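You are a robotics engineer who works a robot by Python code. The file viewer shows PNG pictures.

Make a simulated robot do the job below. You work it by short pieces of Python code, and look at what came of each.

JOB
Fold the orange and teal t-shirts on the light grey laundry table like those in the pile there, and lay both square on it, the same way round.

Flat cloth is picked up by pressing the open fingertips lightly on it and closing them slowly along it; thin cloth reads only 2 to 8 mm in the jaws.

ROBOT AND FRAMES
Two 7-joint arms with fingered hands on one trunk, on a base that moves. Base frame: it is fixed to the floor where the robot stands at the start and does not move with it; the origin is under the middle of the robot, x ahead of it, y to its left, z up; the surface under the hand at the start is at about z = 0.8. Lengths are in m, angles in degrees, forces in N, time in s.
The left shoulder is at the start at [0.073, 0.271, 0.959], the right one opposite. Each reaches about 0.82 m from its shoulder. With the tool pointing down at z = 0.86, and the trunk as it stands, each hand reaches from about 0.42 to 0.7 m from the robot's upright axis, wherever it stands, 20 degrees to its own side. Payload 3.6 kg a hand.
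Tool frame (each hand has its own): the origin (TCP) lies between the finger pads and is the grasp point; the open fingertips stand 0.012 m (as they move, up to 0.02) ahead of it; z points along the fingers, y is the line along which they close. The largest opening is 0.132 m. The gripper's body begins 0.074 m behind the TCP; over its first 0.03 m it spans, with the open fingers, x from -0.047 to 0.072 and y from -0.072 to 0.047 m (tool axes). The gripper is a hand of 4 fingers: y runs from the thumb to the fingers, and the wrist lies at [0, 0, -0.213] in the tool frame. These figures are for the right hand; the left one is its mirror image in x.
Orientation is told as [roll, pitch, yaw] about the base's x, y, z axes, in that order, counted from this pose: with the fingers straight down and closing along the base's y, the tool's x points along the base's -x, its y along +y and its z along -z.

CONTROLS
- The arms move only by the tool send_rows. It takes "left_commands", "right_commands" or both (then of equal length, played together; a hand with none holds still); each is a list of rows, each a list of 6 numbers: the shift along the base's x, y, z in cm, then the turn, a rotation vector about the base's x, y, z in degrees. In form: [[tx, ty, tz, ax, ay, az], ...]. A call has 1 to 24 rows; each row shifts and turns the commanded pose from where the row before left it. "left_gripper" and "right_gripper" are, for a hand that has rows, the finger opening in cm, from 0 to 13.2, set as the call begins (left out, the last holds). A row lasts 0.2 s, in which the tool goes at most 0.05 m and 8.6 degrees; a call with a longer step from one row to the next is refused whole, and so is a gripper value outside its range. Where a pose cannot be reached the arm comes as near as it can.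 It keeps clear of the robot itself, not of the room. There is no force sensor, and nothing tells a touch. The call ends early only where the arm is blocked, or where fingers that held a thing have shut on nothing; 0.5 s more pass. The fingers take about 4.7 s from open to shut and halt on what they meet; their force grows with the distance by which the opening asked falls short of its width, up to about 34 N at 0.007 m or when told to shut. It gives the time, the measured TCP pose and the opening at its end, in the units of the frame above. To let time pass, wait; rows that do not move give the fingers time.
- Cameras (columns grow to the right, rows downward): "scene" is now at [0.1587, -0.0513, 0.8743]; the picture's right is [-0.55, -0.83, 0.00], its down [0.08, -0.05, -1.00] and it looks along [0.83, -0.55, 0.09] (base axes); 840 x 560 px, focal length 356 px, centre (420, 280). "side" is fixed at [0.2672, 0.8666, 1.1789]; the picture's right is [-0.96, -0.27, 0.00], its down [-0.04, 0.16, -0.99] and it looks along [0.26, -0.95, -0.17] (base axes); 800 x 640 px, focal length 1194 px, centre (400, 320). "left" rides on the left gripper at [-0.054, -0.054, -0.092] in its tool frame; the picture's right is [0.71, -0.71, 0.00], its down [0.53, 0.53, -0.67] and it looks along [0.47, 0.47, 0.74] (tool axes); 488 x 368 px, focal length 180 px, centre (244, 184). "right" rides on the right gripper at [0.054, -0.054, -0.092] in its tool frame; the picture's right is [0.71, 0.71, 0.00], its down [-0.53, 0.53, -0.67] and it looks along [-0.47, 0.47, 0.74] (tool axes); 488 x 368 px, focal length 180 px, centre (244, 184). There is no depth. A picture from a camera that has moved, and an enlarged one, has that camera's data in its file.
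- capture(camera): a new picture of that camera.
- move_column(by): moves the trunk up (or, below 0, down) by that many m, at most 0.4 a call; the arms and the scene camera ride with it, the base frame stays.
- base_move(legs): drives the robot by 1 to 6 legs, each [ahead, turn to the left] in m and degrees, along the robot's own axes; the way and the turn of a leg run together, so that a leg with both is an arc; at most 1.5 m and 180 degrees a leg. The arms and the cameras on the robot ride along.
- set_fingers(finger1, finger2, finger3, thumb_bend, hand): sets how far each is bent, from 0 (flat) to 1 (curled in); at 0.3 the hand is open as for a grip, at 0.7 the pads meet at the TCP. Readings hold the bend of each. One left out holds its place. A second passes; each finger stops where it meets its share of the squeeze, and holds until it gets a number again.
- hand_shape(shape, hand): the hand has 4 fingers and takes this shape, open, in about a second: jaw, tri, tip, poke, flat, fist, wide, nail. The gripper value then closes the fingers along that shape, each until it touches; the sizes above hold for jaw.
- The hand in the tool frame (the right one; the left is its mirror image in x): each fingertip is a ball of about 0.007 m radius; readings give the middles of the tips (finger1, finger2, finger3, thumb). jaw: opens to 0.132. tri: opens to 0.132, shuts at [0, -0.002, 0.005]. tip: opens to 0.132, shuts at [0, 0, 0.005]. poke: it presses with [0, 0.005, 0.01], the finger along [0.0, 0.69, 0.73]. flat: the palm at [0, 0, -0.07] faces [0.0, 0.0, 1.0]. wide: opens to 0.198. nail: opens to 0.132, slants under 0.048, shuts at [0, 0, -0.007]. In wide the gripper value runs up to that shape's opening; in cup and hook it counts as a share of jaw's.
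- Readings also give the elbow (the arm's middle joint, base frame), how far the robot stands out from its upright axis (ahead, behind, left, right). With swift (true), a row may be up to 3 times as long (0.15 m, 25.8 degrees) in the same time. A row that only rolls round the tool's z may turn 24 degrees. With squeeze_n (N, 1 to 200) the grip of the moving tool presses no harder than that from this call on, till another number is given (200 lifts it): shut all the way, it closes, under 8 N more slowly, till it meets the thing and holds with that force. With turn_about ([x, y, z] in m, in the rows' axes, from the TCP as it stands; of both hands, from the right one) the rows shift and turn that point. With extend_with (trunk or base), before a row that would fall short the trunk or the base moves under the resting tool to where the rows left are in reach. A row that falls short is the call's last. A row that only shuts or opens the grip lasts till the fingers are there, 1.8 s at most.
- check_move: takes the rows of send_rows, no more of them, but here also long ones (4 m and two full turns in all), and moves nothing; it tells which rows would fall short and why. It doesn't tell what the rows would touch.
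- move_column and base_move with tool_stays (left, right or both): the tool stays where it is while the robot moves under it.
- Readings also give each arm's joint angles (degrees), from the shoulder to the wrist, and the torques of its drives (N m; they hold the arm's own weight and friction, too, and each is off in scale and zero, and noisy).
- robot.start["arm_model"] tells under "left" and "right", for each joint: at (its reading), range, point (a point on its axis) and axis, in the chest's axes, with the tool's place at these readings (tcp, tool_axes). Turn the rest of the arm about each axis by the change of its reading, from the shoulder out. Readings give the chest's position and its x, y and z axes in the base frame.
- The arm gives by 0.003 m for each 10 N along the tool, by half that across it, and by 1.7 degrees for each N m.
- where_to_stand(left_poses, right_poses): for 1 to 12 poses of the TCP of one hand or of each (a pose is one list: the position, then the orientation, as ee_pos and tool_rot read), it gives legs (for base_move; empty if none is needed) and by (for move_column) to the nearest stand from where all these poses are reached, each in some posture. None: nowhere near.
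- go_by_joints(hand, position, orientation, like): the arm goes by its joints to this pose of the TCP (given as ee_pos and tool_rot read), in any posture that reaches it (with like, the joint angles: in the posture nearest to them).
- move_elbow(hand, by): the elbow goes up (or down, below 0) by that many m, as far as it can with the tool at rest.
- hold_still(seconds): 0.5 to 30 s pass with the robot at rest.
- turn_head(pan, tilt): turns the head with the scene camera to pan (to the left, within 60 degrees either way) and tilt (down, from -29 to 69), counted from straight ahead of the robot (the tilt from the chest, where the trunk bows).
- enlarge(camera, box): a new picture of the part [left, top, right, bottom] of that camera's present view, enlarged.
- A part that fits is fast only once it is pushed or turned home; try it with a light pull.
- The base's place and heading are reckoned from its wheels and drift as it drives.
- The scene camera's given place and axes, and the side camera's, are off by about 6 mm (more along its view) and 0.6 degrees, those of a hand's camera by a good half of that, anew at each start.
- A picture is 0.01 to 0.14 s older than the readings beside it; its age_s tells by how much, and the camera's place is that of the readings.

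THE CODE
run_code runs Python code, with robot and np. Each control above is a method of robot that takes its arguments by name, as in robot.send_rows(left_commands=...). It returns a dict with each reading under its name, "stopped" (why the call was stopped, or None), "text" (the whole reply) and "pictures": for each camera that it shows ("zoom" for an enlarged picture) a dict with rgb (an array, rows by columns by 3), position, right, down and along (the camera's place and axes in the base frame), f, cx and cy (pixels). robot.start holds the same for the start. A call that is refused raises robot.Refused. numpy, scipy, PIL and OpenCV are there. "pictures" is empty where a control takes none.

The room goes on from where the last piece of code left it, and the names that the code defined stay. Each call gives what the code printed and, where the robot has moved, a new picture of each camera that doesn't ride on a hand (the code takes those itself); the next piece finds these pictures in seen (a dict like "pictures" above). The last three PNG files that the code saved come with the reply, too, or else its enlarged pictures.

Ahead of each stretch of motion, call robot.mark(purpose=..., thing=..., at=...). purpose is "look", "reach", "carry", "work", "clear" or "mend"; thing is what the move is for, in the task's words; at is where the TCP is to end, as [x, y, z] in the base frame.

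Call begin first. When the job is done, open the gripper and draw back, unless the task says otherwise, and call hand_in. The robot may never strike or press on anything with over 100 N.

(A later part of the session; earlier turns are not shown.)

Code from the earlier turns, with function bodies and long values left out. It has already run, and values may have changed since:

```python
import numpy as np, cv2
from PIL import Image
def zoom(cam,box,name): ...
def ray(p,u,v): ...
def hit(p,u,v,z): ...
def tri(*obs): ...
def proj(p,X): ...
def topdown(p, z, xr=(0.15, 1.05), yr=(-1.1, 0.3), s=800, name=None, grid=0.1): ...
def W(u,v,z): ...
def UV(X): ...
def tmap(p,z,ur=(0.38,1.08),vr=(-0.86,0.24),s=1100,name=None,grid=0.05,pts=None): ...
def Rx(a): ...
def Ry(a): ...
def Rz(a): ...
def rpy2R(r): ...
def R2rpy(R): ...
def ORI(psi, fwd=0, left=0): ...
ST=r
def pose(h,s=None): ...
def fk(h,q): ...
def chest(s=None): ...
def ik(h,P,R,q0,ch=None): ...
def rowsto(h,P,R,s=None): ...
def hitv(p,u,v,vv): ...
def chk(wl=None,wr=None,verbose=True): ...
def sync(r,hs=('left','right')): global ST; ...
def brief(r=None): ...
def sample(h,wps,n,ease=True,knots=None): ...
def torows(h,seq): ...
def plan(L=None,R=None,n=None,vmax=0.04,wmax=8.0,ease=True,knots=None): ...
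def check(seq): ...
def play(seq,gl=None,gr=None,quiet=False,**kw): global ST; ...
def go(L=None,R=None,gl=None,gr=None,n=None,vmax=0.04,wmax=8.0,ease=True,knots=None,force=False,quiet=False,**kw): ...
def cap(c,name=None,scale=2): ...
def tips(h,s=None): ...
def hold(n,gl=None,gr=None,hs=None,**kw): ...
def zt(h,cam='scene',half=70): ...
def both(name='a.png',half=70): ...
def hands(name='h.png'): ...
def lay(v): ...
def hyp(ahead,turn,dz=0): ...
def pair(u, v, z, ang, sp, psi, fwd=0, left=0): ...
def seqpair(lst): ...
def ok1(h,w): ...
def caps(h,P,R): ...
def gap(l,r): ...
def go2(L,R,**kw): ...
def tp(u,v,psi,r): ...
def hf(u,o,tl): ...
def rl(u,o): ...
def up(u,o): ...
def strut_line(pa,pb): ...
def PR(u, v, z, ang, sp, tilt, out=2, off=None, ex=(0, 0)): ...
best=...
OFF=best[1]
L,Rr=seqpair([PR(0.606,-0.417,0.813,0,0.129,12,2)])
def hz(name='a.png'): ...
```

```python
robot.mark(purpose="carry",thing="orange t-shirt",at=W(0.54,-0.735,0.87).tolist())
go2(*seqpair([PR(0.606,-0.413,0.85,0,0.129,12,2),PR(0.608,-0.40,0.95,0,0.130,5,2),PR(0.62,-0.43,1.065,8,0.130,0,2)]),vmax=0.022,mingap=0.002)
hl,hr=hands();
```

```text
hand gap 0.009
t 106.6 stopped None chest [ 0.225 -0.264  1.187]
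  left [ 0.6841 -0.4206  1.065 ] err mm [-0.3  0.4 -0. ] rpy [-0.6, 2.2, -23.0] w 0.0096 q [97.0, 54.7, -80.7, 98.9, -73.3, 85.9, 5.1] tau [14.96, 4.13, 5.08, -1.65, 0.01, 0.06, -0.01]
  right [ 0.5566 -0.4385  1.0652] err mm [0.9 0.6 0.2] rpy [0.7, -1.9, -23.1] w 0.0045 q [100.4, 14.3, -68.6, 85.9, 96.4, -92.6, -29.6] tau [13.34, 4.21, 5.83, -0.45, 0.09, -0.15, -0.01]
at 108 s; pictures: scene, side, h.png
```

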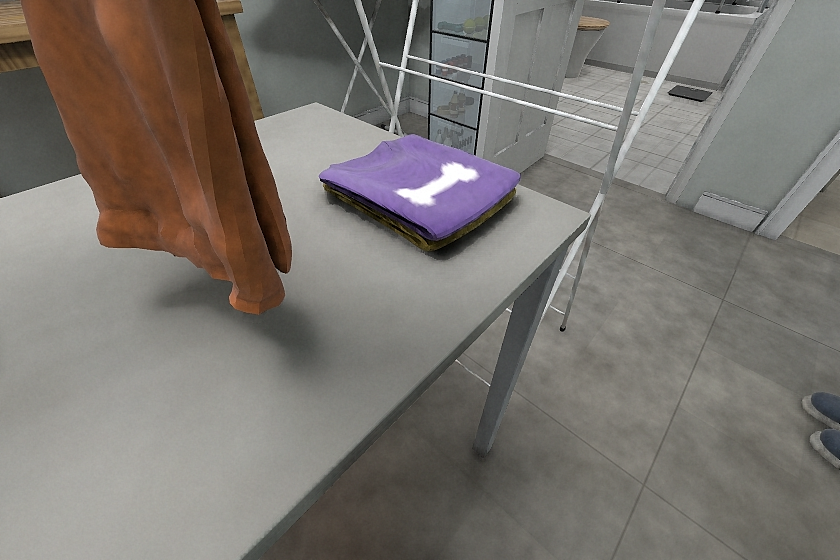

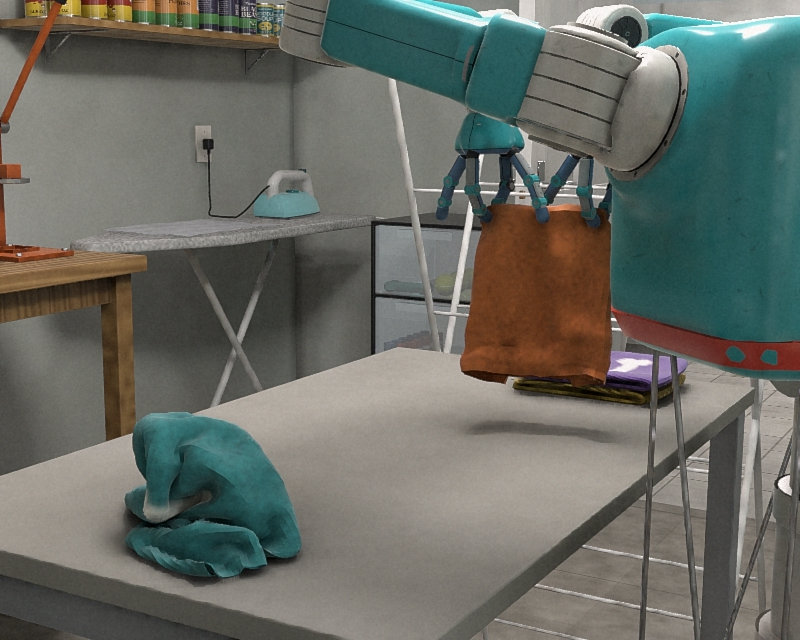

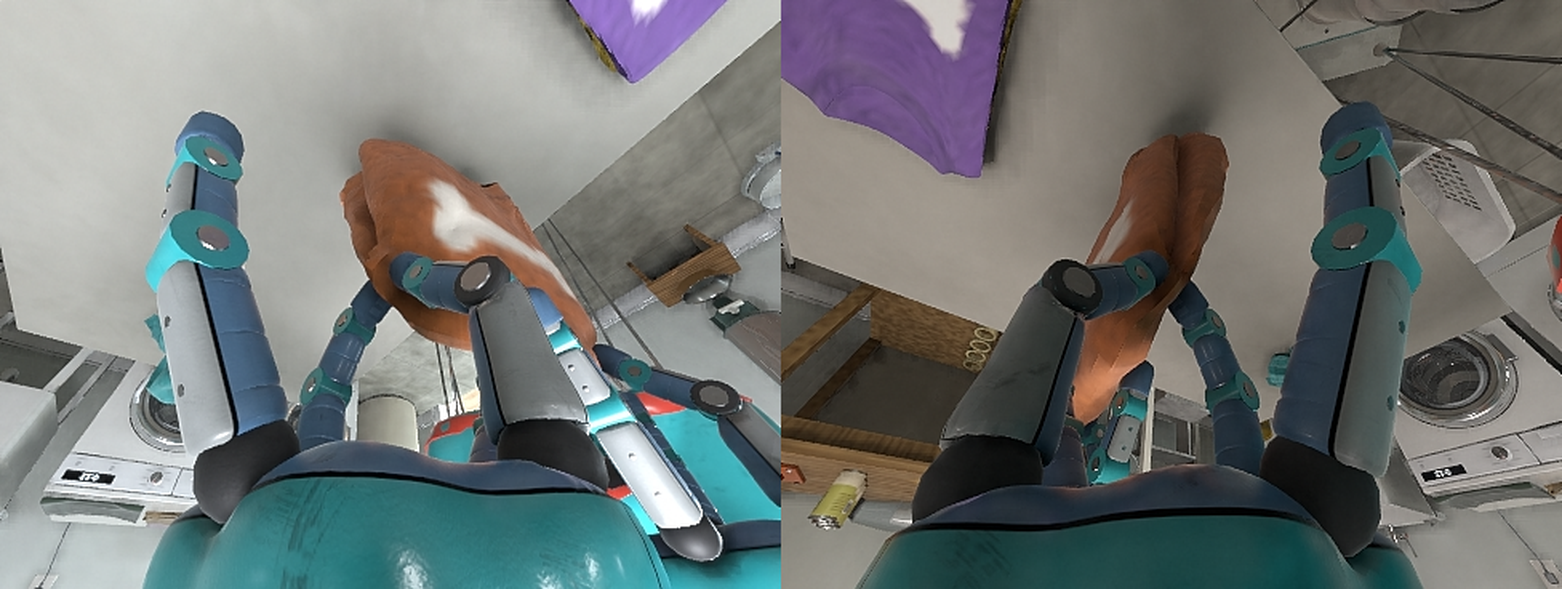

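```python
p=cap('scene');zp=zoom('scene',[305,115,535,268],'b.png')
print(UV(tri((hr,104.5,109.5),(p,331,164))[0]),tri((hr,104.5,109.5),(p,331,164))[1])
print(UV(tri((hr,28,72),(p,384,141))[0]),tri((hr,28,72),(p,384,141))[1])
print(UV(tri((hl,396,51),(p,435,238))[0]),tri((hl,396,51),(p,435,238))[1])
ims=[tmap(q,0.838,ur=(0.46,0.80),vr=(-0.82,-0.52),s=1700,grid=0.05) for q in (p,hr,hl)]
Image.fromarray(np.hstack(ims)).save('a.png')
```

```text
[ 0.75038244 -0.61670029  0.8251    ] [0.0021, 0.0021]
[ 0.76664262 -0.73108956  0.8163    ] [0.0002, 0.0002]
[ 0.52522274 -0.58892964  0.837     ] [0.0027, 0.0027]
at 108 s; pictures: b.png, a.png
```

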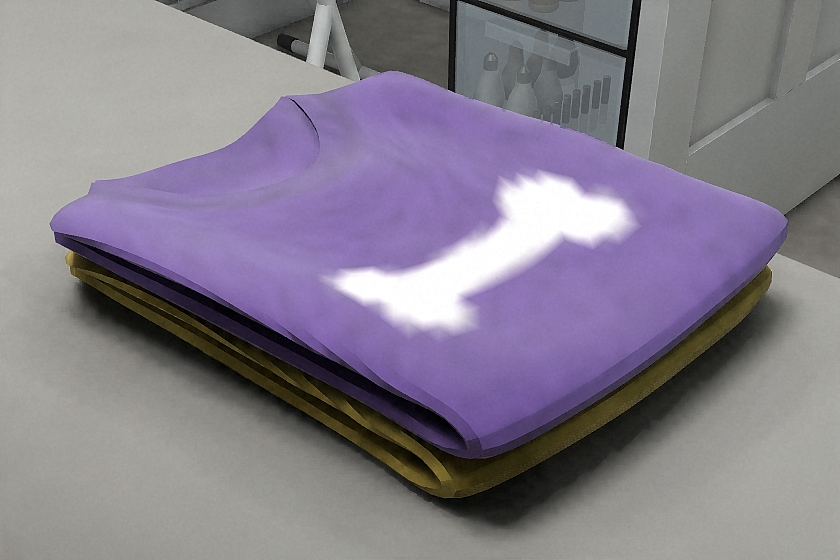

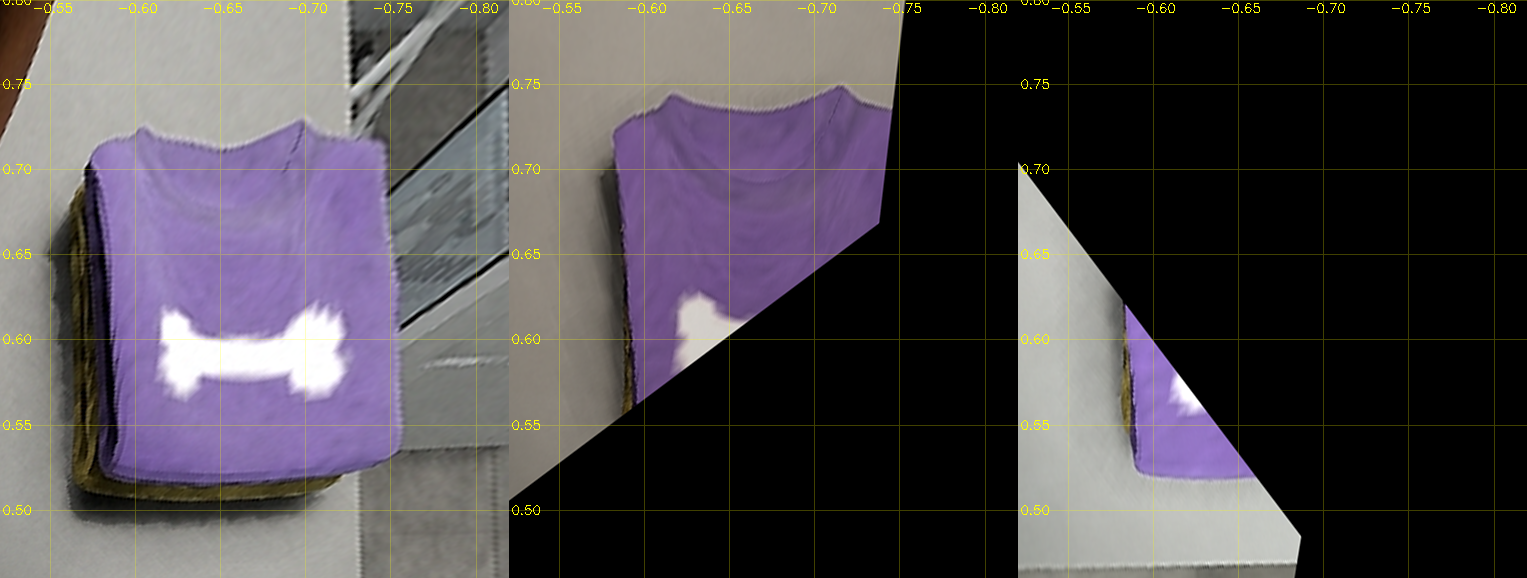

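```python
VC=-0.672
carry=[PR(0.69,-0.56,1.085,48,0.130,-15,2),PR(0.762,VC,1.062,90,0.130,-35,2)]
layp=[PR(0.735,VC,1.036,90,0.130,-35,2),PR(0.66,VC,0.968,90,0.130,-35,2),PR(0.59,VC,0.895,90,0.130,-35,2),PR(0.548,VC,0.857,90,0.130,-35,2),PR(0.50,VC,0.862,90,0.130,-28,2),PR(0.49,VC,0.93,90,0.130,-15,2)]
t=chk(*seqpair(carry+layp))
go2(*seqpair(carry),vmax=0.022,wmax=5,mingap=0.002)
hl,hr=hands();
```

```text
every row is in reach
hand gap 0.009
t 113.4 stopped None chest [ 0.225 -0.264  1.187]
  left [ 0.7615 -0.607   1.0616] err mm [-0.5  0.  -0.4] rpy [-35.4, 1.9, 58.9] w 0.0095 q [104.2, 25.0, -93.4, 66.8, -104.8, 75.1, 91.5] tau [16.81, 5.03, 3.98, -1.98, -0.48, -0.01, 0.04]
  right [ 0.7603 -0.7362  1.0618] err mm [-1.7  0.8 -0.2] rpy [-34.5, -1.6, 58.9] w 0.0044 q [96.0, 8.5, -67.4, 20.6, 83.2, -59.2, -172.0] tau [16.84, 5.19, 2.72, 0.49, -0.06, 0.38, -0.03]
at 114 s; pictures: scene, side, h.png
```

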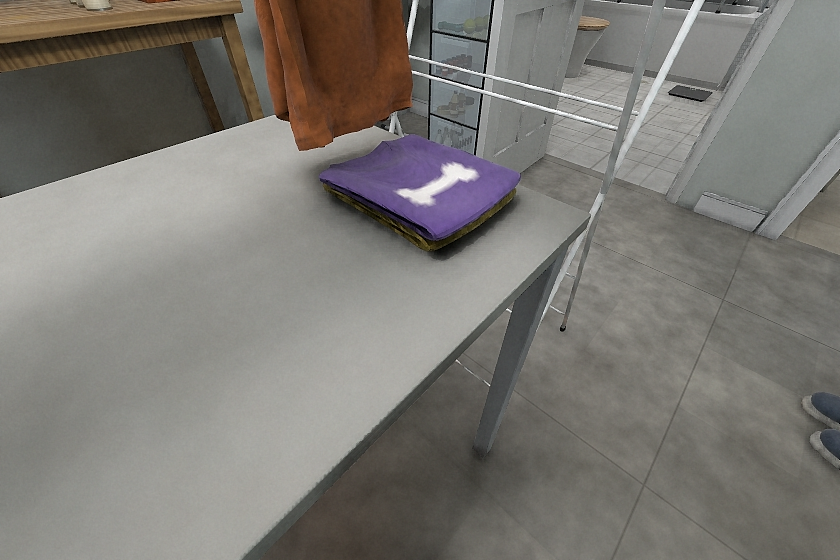

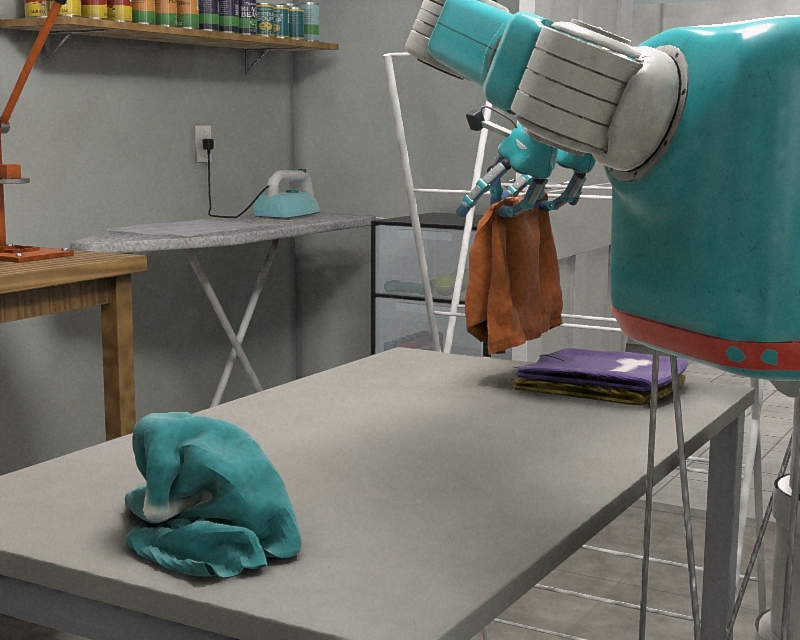

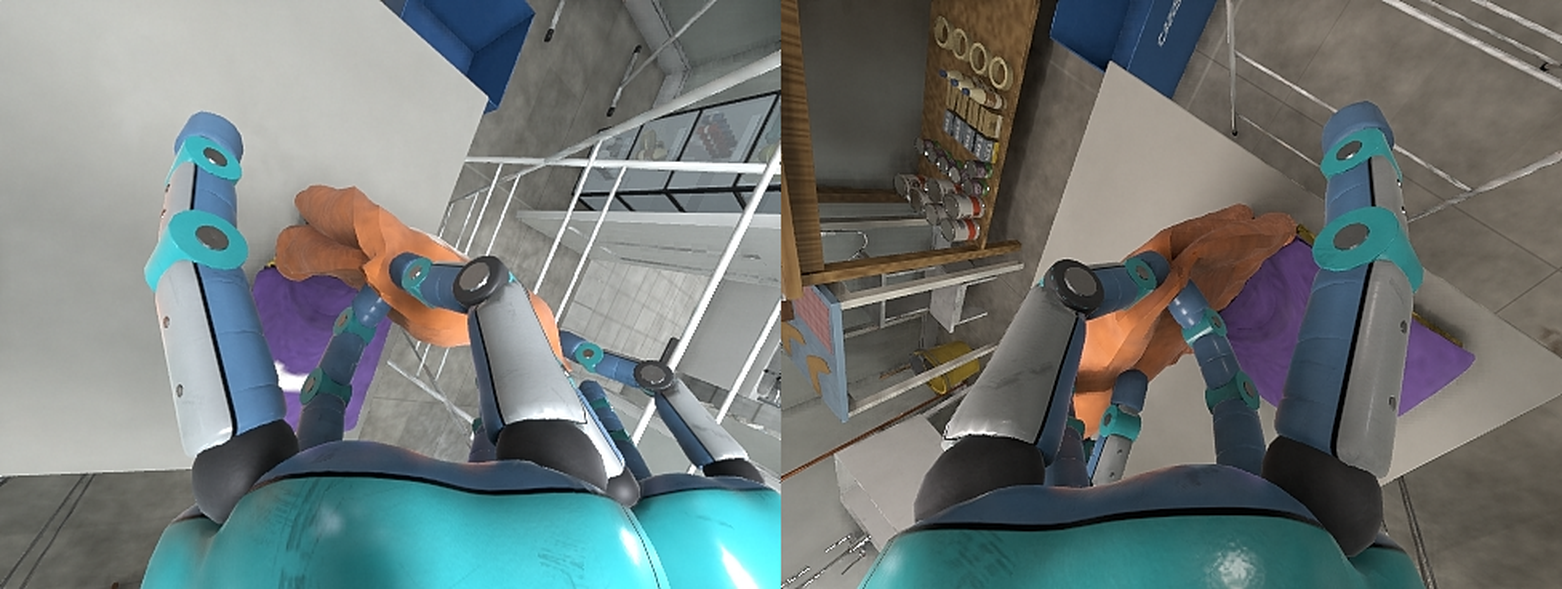

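```python
for a,b in (((302,149),(490,352)),((410,105),(561,322))):
    X,e=tri((seen['scene'],*a),(seen['side'],*b));print(UV(X).round(3),e)
zoom('side',[430,180,700,420],'b.png');
```

```text
[ 0.766 -0.589  0.851] [0.0008, 0.0008]
[ 0.727 -0.752  0.875] [0.0, 0.0]
at 114 s; pictures: b.png
```

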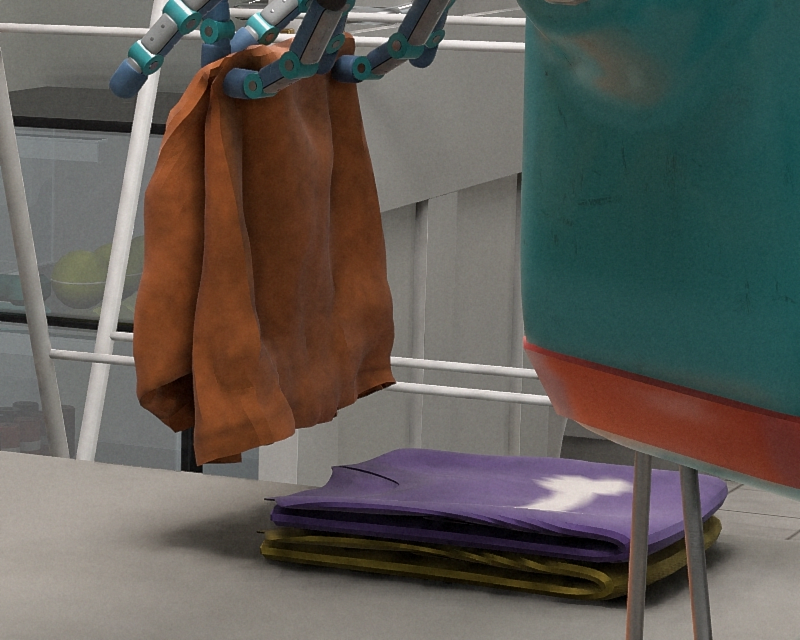

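```python
go2(*seqpair([PR(0.752,VC,1.032,90,0.130,-35,2),PR(0.722,VC,1.003,90,0.130,-35,2),PR(0.64,VC,0.942,90,0.130,-35,2)]),vmax=0.018,mingap=0.002)
hands();zoom('side',[460,260,720,430],'b.png');
```

```text
hand gap 0.01
t 117.2 stopped None chest [ 0.225 -0.264  1.186]
  left [ 0.6397 -0.6068  0.9418] err mm [-0.3  0.2 -0.2] rpy [-35.4, 2.0, 58.9] w 0.0095 q [98.0, 13.2, -97.8, 77.4, -114.1, 77.1, 115.8] tau [15.03, 4.73, 4.31, -1.32, -0.4, 0.12, 0.02]
  right [ 0.6399 -0.7368  0.9415] err mm [-0.1  0.2 -0.5] rpy [-34.2, -2.0, 59.1] w 0.0044 q [83.1, 38.5, -85.8, 79.7, 68.7, -47.2, -134.5] tau [15.88, 4.44, 6.26, 0.15, -0.22, 0.19, -0.03]
at 118 s; pictures: scene, side, h.png, b.png
```

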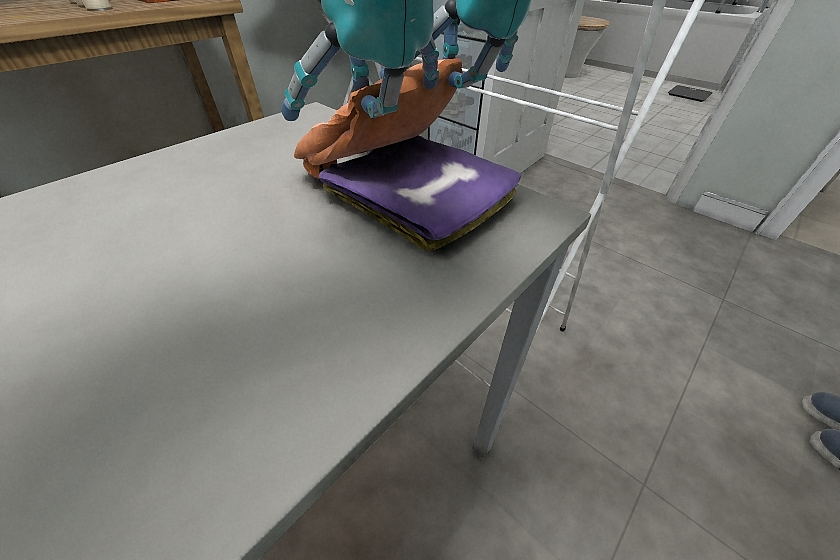

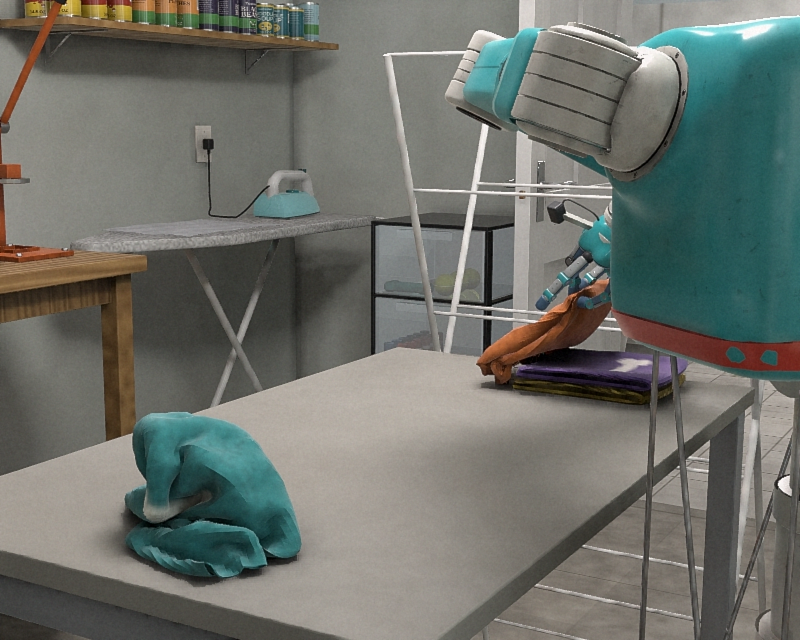

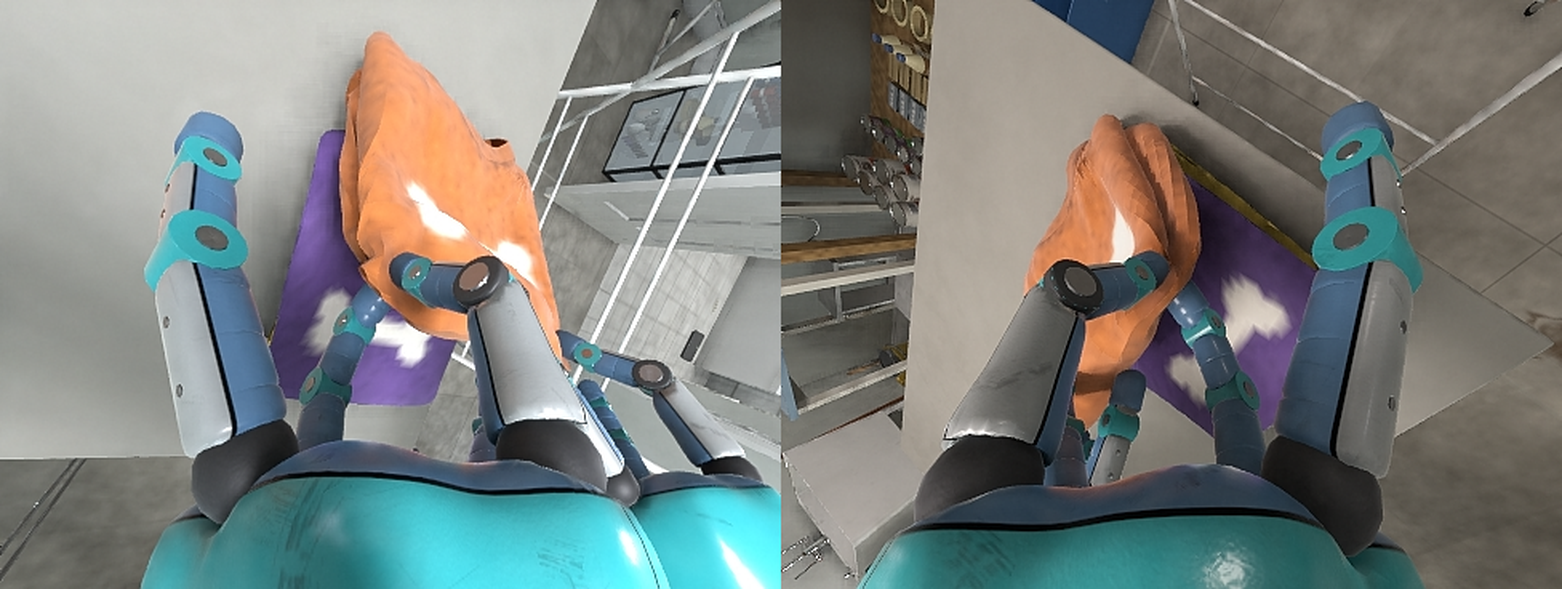

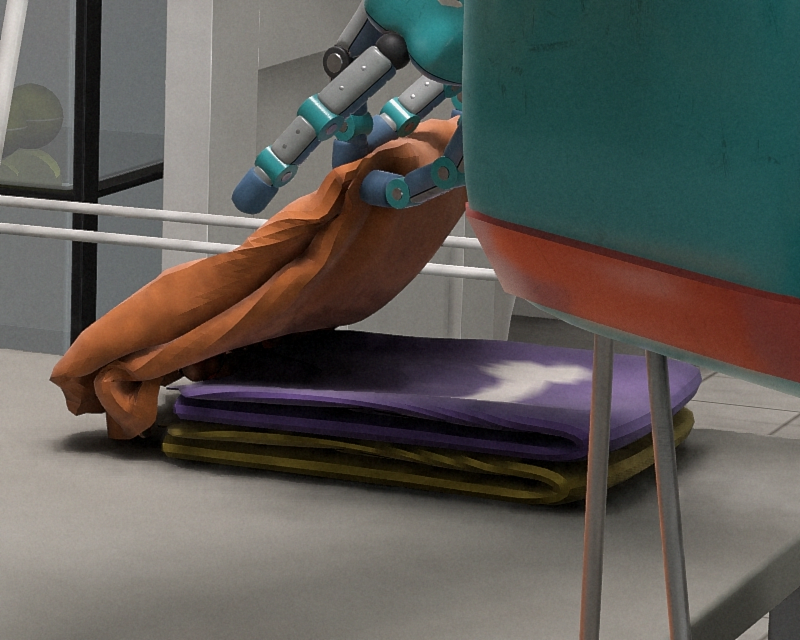

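```python
go2(*seqpair([PR(0.595,VC,0.925,90,0.130,-35,2),PR(0.56,VC,0.89,90,0.130,-35,2),PR(0.547,VC,0.860,90,0.130,-35,2)]),vmax=0.014,mingap=0.002)
hl,hr=hands();p=cap('scene');zoom('scene',[300,100,550,267],'b.png')
ims=[tmap(q,0.845,ur=(0.46,0.80),vr=(-0.82,-0.52),s=1700,grid=0.05) for q in (p,hl,hr)]
Image.fromarray(np.hstack(ims)).save('a.png')
```

```text
hand gap 0.01
t 120.9 stopped None chest [ 0.225 -0.264  1.186]
  left [ 0.5465 -0.6072  0.8607] err mm [-0.5 -0.2  0.7] rpy [-35.5, 2.0, 58.8] w 0.0096 q [92.1, -1.4, -101.4, 72.6, -119.1, 79.0, 127.0] tau [13.2, 3.68, 3.23, -0.16, -0.02, 0.04, 0.08]
  right [ 0.5469 -0.7373  0.8599] err mm [-0.1 -0.3 -0.1] rpy [-34.2, -2.0, 59.2] w 0.0044 q [71.7, 48.9, -88.9, 97.1, 49.5, -43.3, -120.8] tau [13.37, 4.1, 5.75, 0.7, -0.1, 0.06, -0.09]
at 122 s; pictures: scene, side, h.png, b.png, a.png
```

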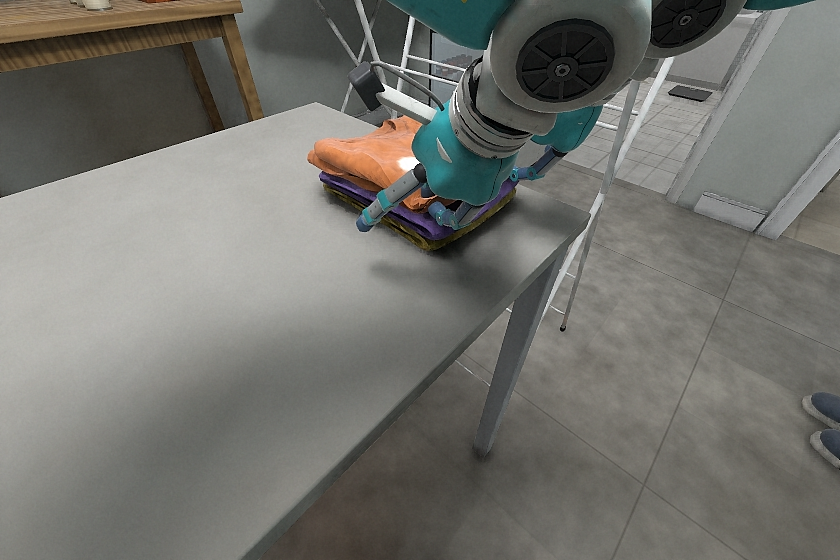

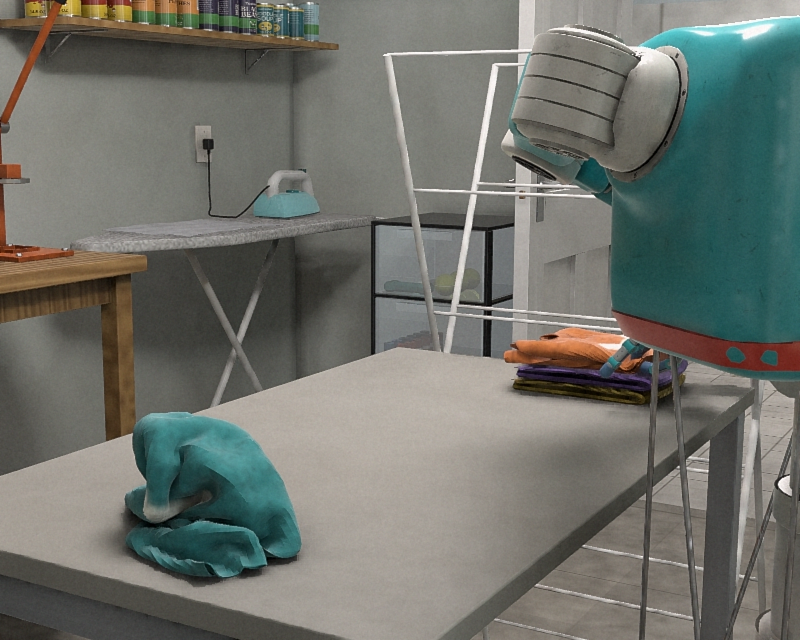

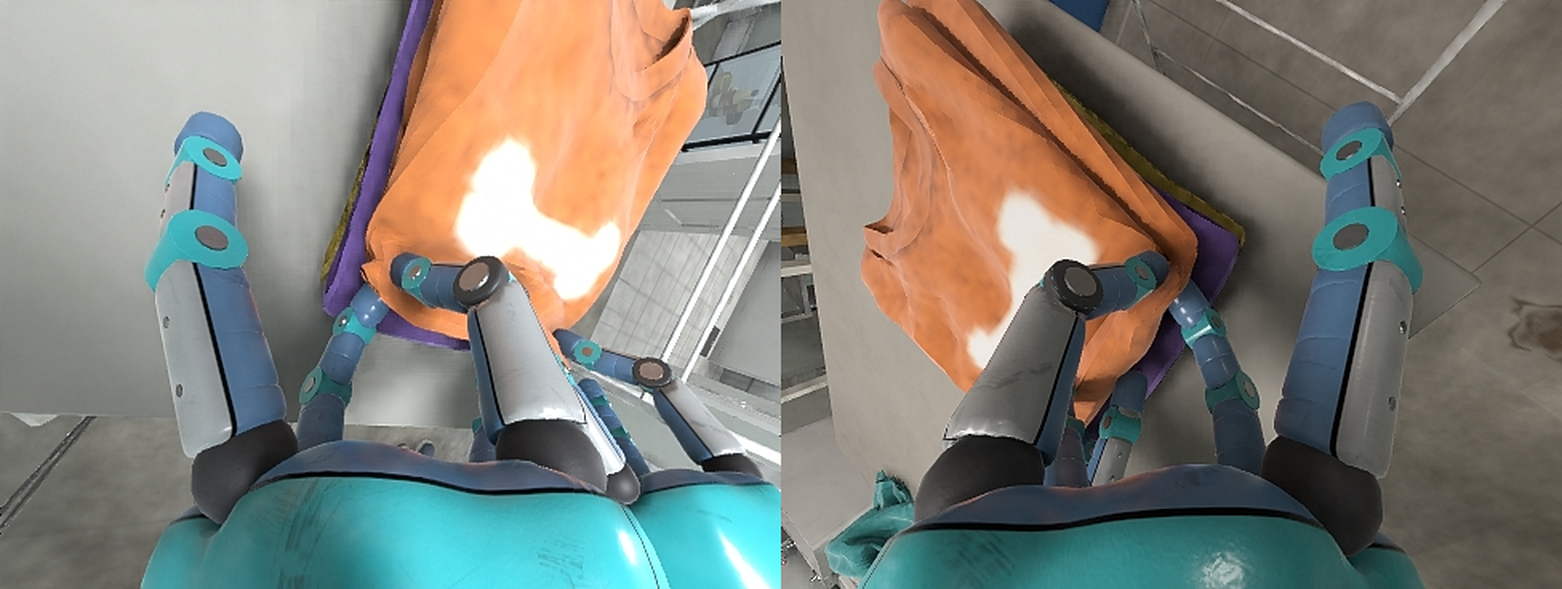

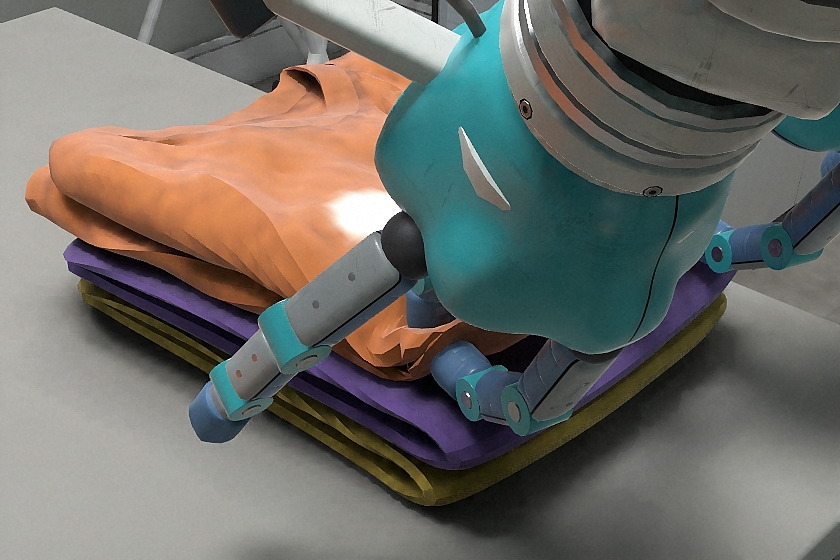

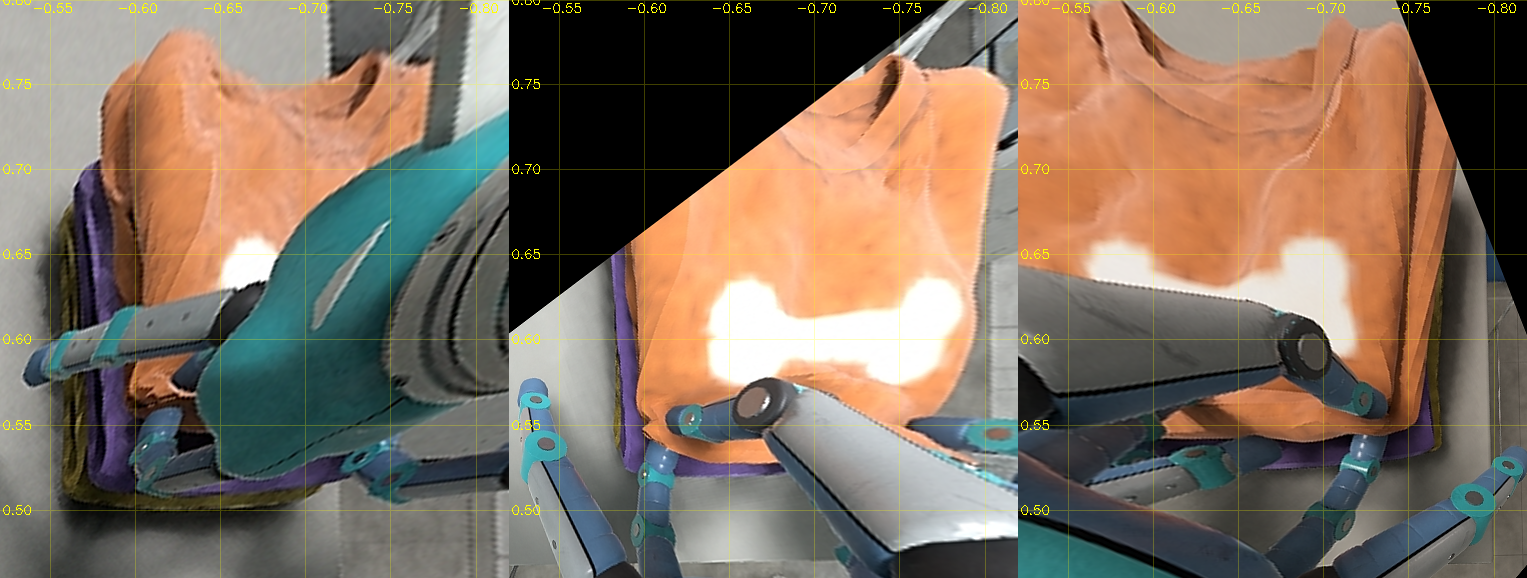

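```python
go2(*seqpair([PR(0.541,VC,0.857,90,0.131,-35,2)]),n=2,quiet=True,mingap=0.002)
robot.mark(purpose="clear",thing="orange t-shirt",at=W(0.49,-0.735,0.95).tolist())
go2(*seqpair([PR(0.536,VC,0.860,90,0.132,-33,2)]),gl=2.8,gr=2.6,n=5,quiet=True,mingap=0.002)
go2(*seqpair([PR(0.515,VC,0.859,90,0.132,-28,2),PR(0.487,VC,0.862,90,0.134,-24,2),PR(0.475,VC+0.005,0.90,90,0.14,-18,2),PR(0.50,VC+0.03,0.99,85,0.16,-12,2)]),vmax=0.02,mingap=0.002)
hl,hr=hands();p=cap('scene');zoom('scene',[300,100,550,267],'b.png');zoom('side',[480,310,710,430],'c.png');
```

```text
hand gap 0.01
hand gap 0.01
hand gap 0.011
t 128.4 stopped None chest [ 0.225 -0.264  1.186]
  left [ 0.5062 -0.562   0.9895] err mm [-0.8  0.3 -0.5] rpy [-12.6, 2.1, 54.0] w 0.0272 q [98.1, 16.5, -81.3, 91.3, -96.1, 84.3, 114.1] tau [14.82, 4.86, 5.48, -0.83, -0.14, 0.1, 0.09]
  right [ 0.4927 -0.7218  0.9895] err mm [-0.3 -0.1 -0.5] rpy [-11.3, -2.1, 54.1] w 0.0265 q [91.4, 55.2, -87.7, 100.6, 92.1, -67.7, -134.5] tau [13.52, 3.84, 6.49, -0.86, -0.06, -0.03, -0.08]
at 128 s; pictures: scene, side, h.png, b.png, c.png
```

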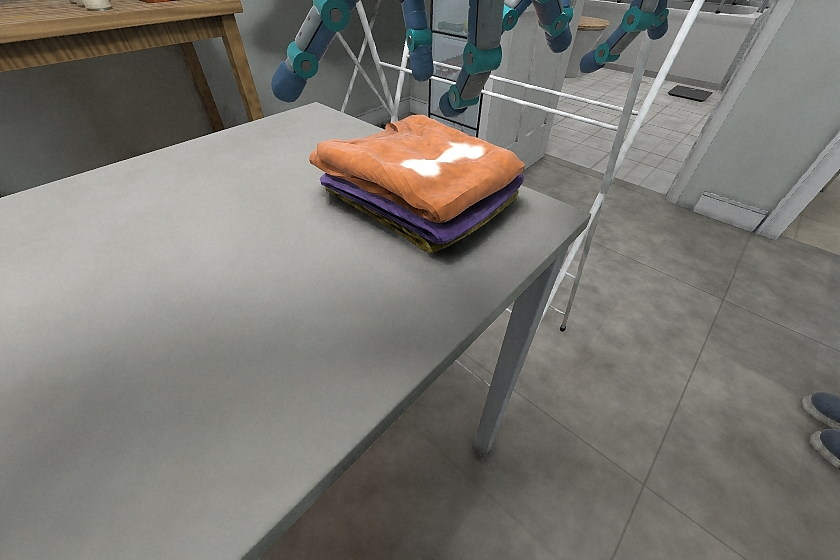

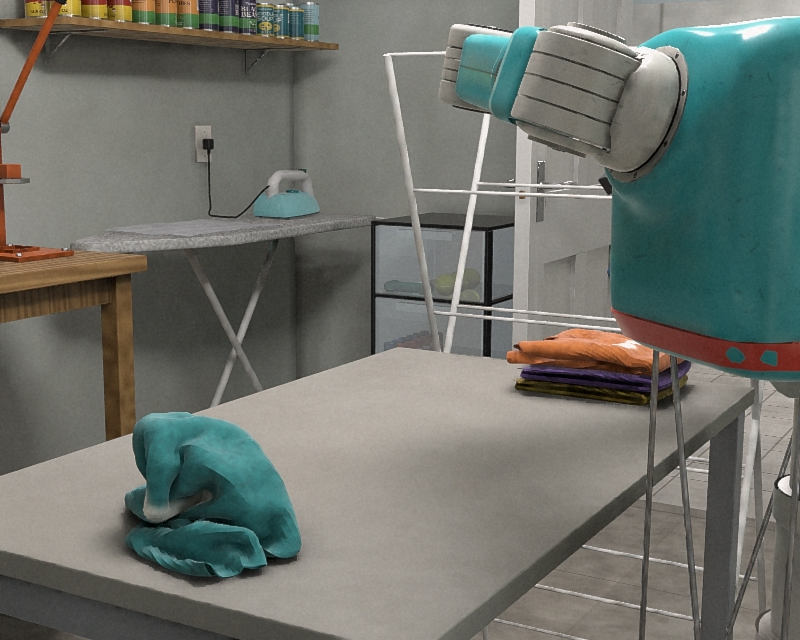

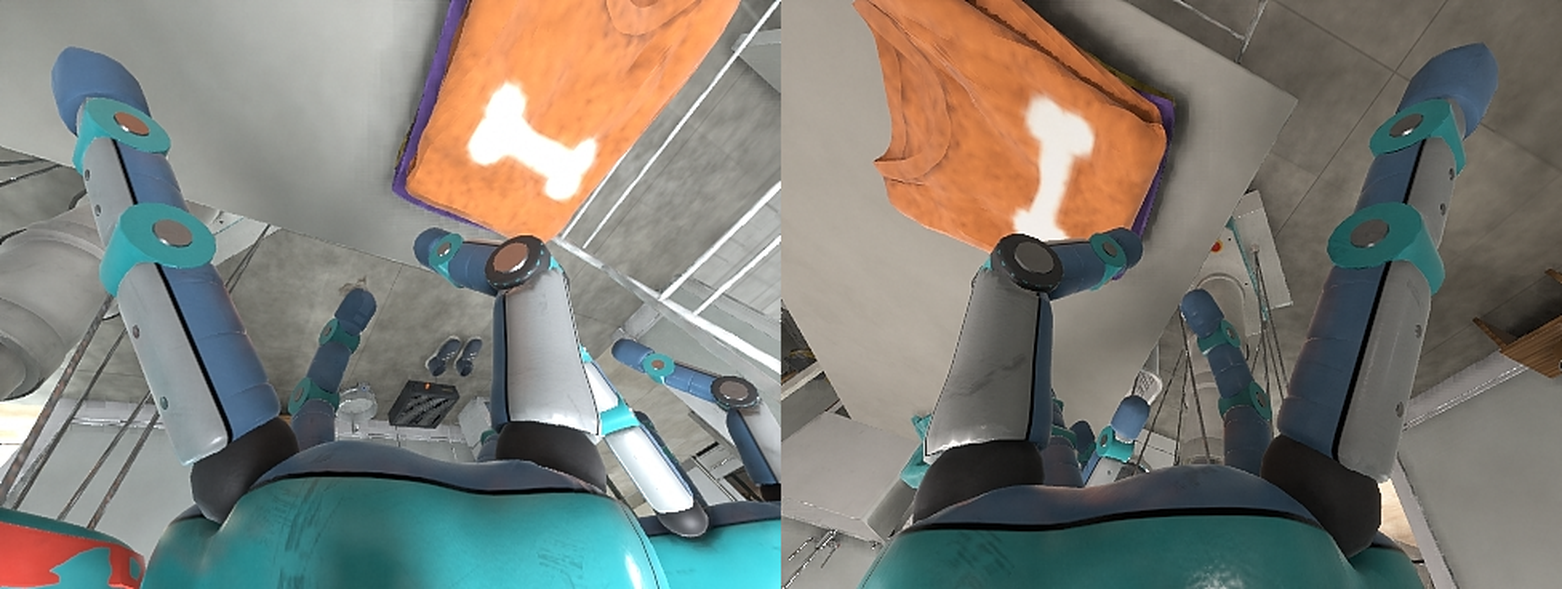

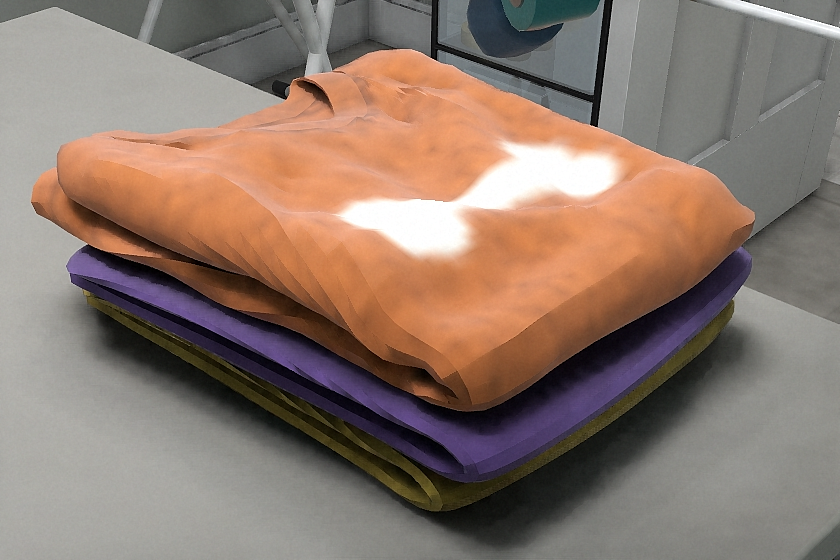

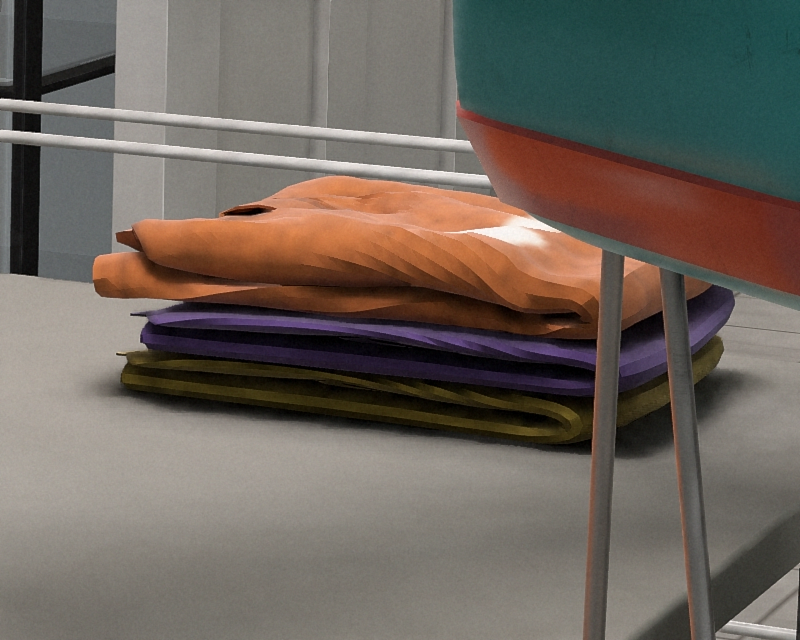

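```python
robot.mark(purpose="reach",thing="teal t-shirt",at=W(0.70,0.08,0.9).tolist())
r=robot.base_move(legs=[[0.012,42]]);sync(r);print(r['stopped'],r['robot x, y, heading'])
r=robot.move_column(by=0.13);sync(r)
r=robot.turn_head(pan=22,tilt=42);sync(r);brief()
p=cap('scene');T1=p
(u,v),_=proj(p,W(0.76,0.08,0.84));print(u,v)
zt1=zoom('scene',[int(u-135),int(v-90),int(u+135),int(v+90)],'b.png');tmap(p,0.80,name='a.png');
```

```text
None [0.1506, -0.3512, -13.0]
t 134.8 stopped None chest [ 0.234 -0.302  1.315]
  left [ 0.6472 -0.3326  1.1196] err mm [0. 0. 0.] rpy [-12.6, 2.1, 96.1] w 0.0272 q [96.0, 16.2, -80.0, 90.7, -97.3, 85.6, 113.2] tau [14.27, 4.44, 5.13, -0.54, -0.21, 0.07, 0.01]
  right [ 0.7435 -0.4601  1.1195] err mm [0. 0. 0.] rpy [-11.1, -2.1, 96.1] w 0.0265 q [73.8, 50.5, -63.6, 99.1, 80.8, -84.2, -136.0] tau [13.89, 4.13, 6.37, 0.13, -0.03, 0.08, -0.05]
324.0394459011485 245.16994331251107
at 135 s; pictures: scene, side, b.png, a.png
```

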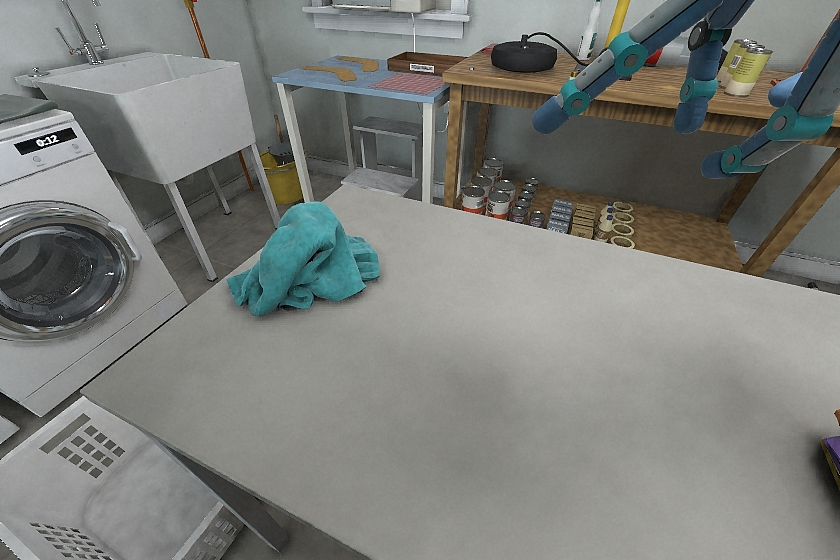

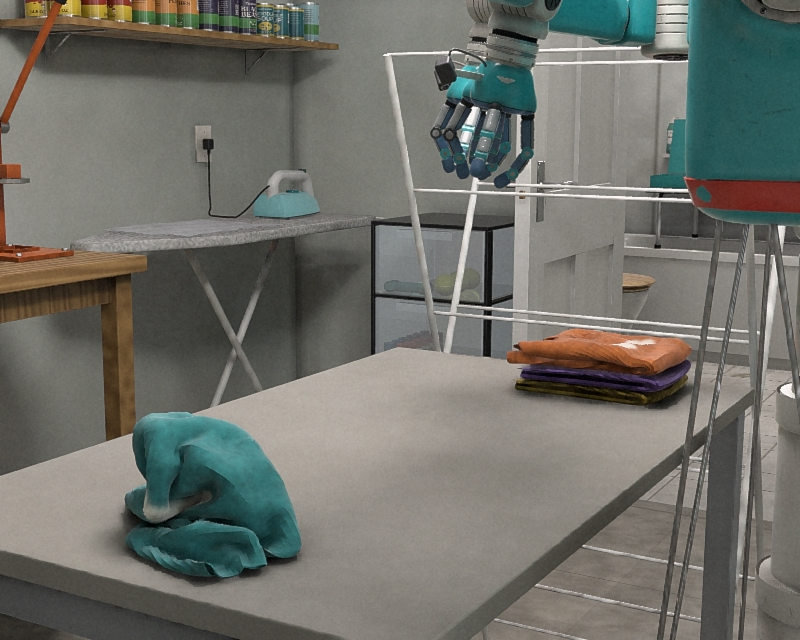

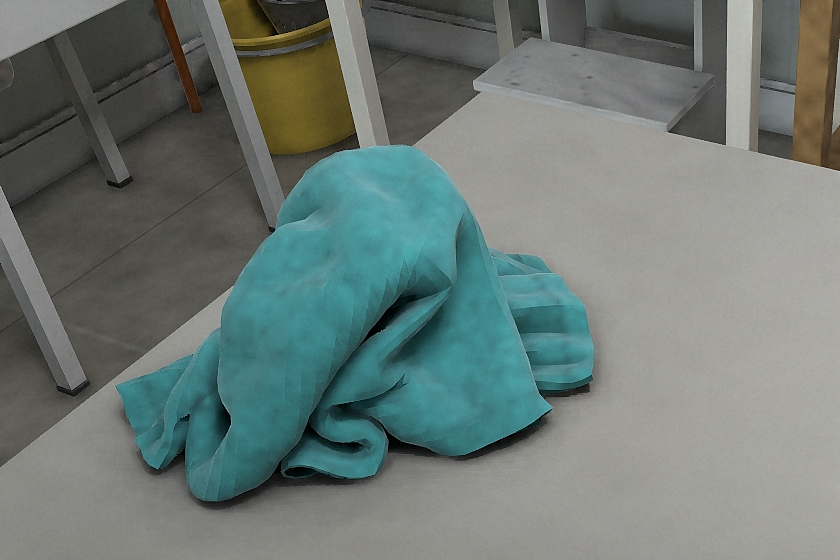

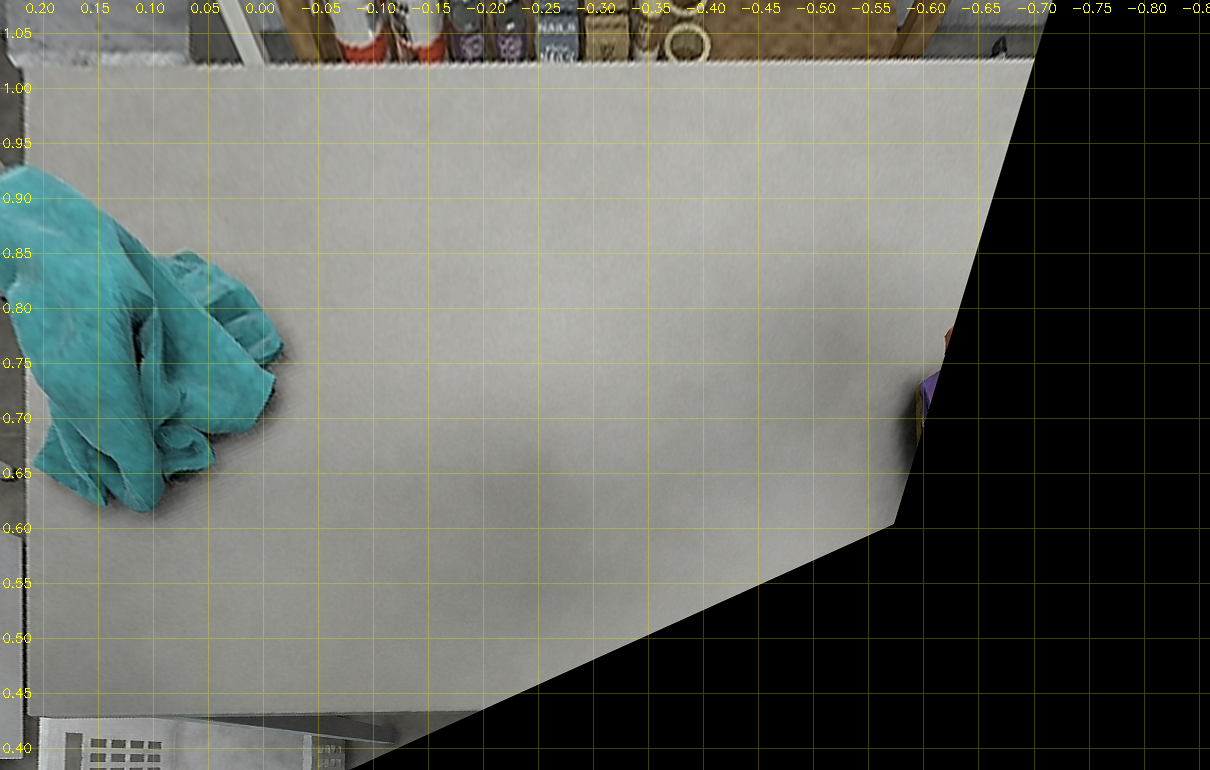

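```python
def enh(a):
    lab=cv2.cvtColor(a,cv2.COLOR_RGB2LAB);lab[...,0]=cv2.createCLAHE(3.0,(4,4)).apply(lab[...,0]);return cv2.cvtColor(lab,cv2.COLOR_LAB2RGB)
def zoome(cam,box,name):
    q=robot.enlarge(camera=cam,box=box)['pictures']['zoom'];Image.fromarray(enh(q['rgb'])).save(name);return q
za=zoome('scene',[215,240,335,325],'a.png');zb=zoome('scene',[280,220,400,310],'b.png');zc=zoome('side',[115,470,315,590],'c.png')
```

```text
at 135 s; pictures: a.png, b.png, c.png
```

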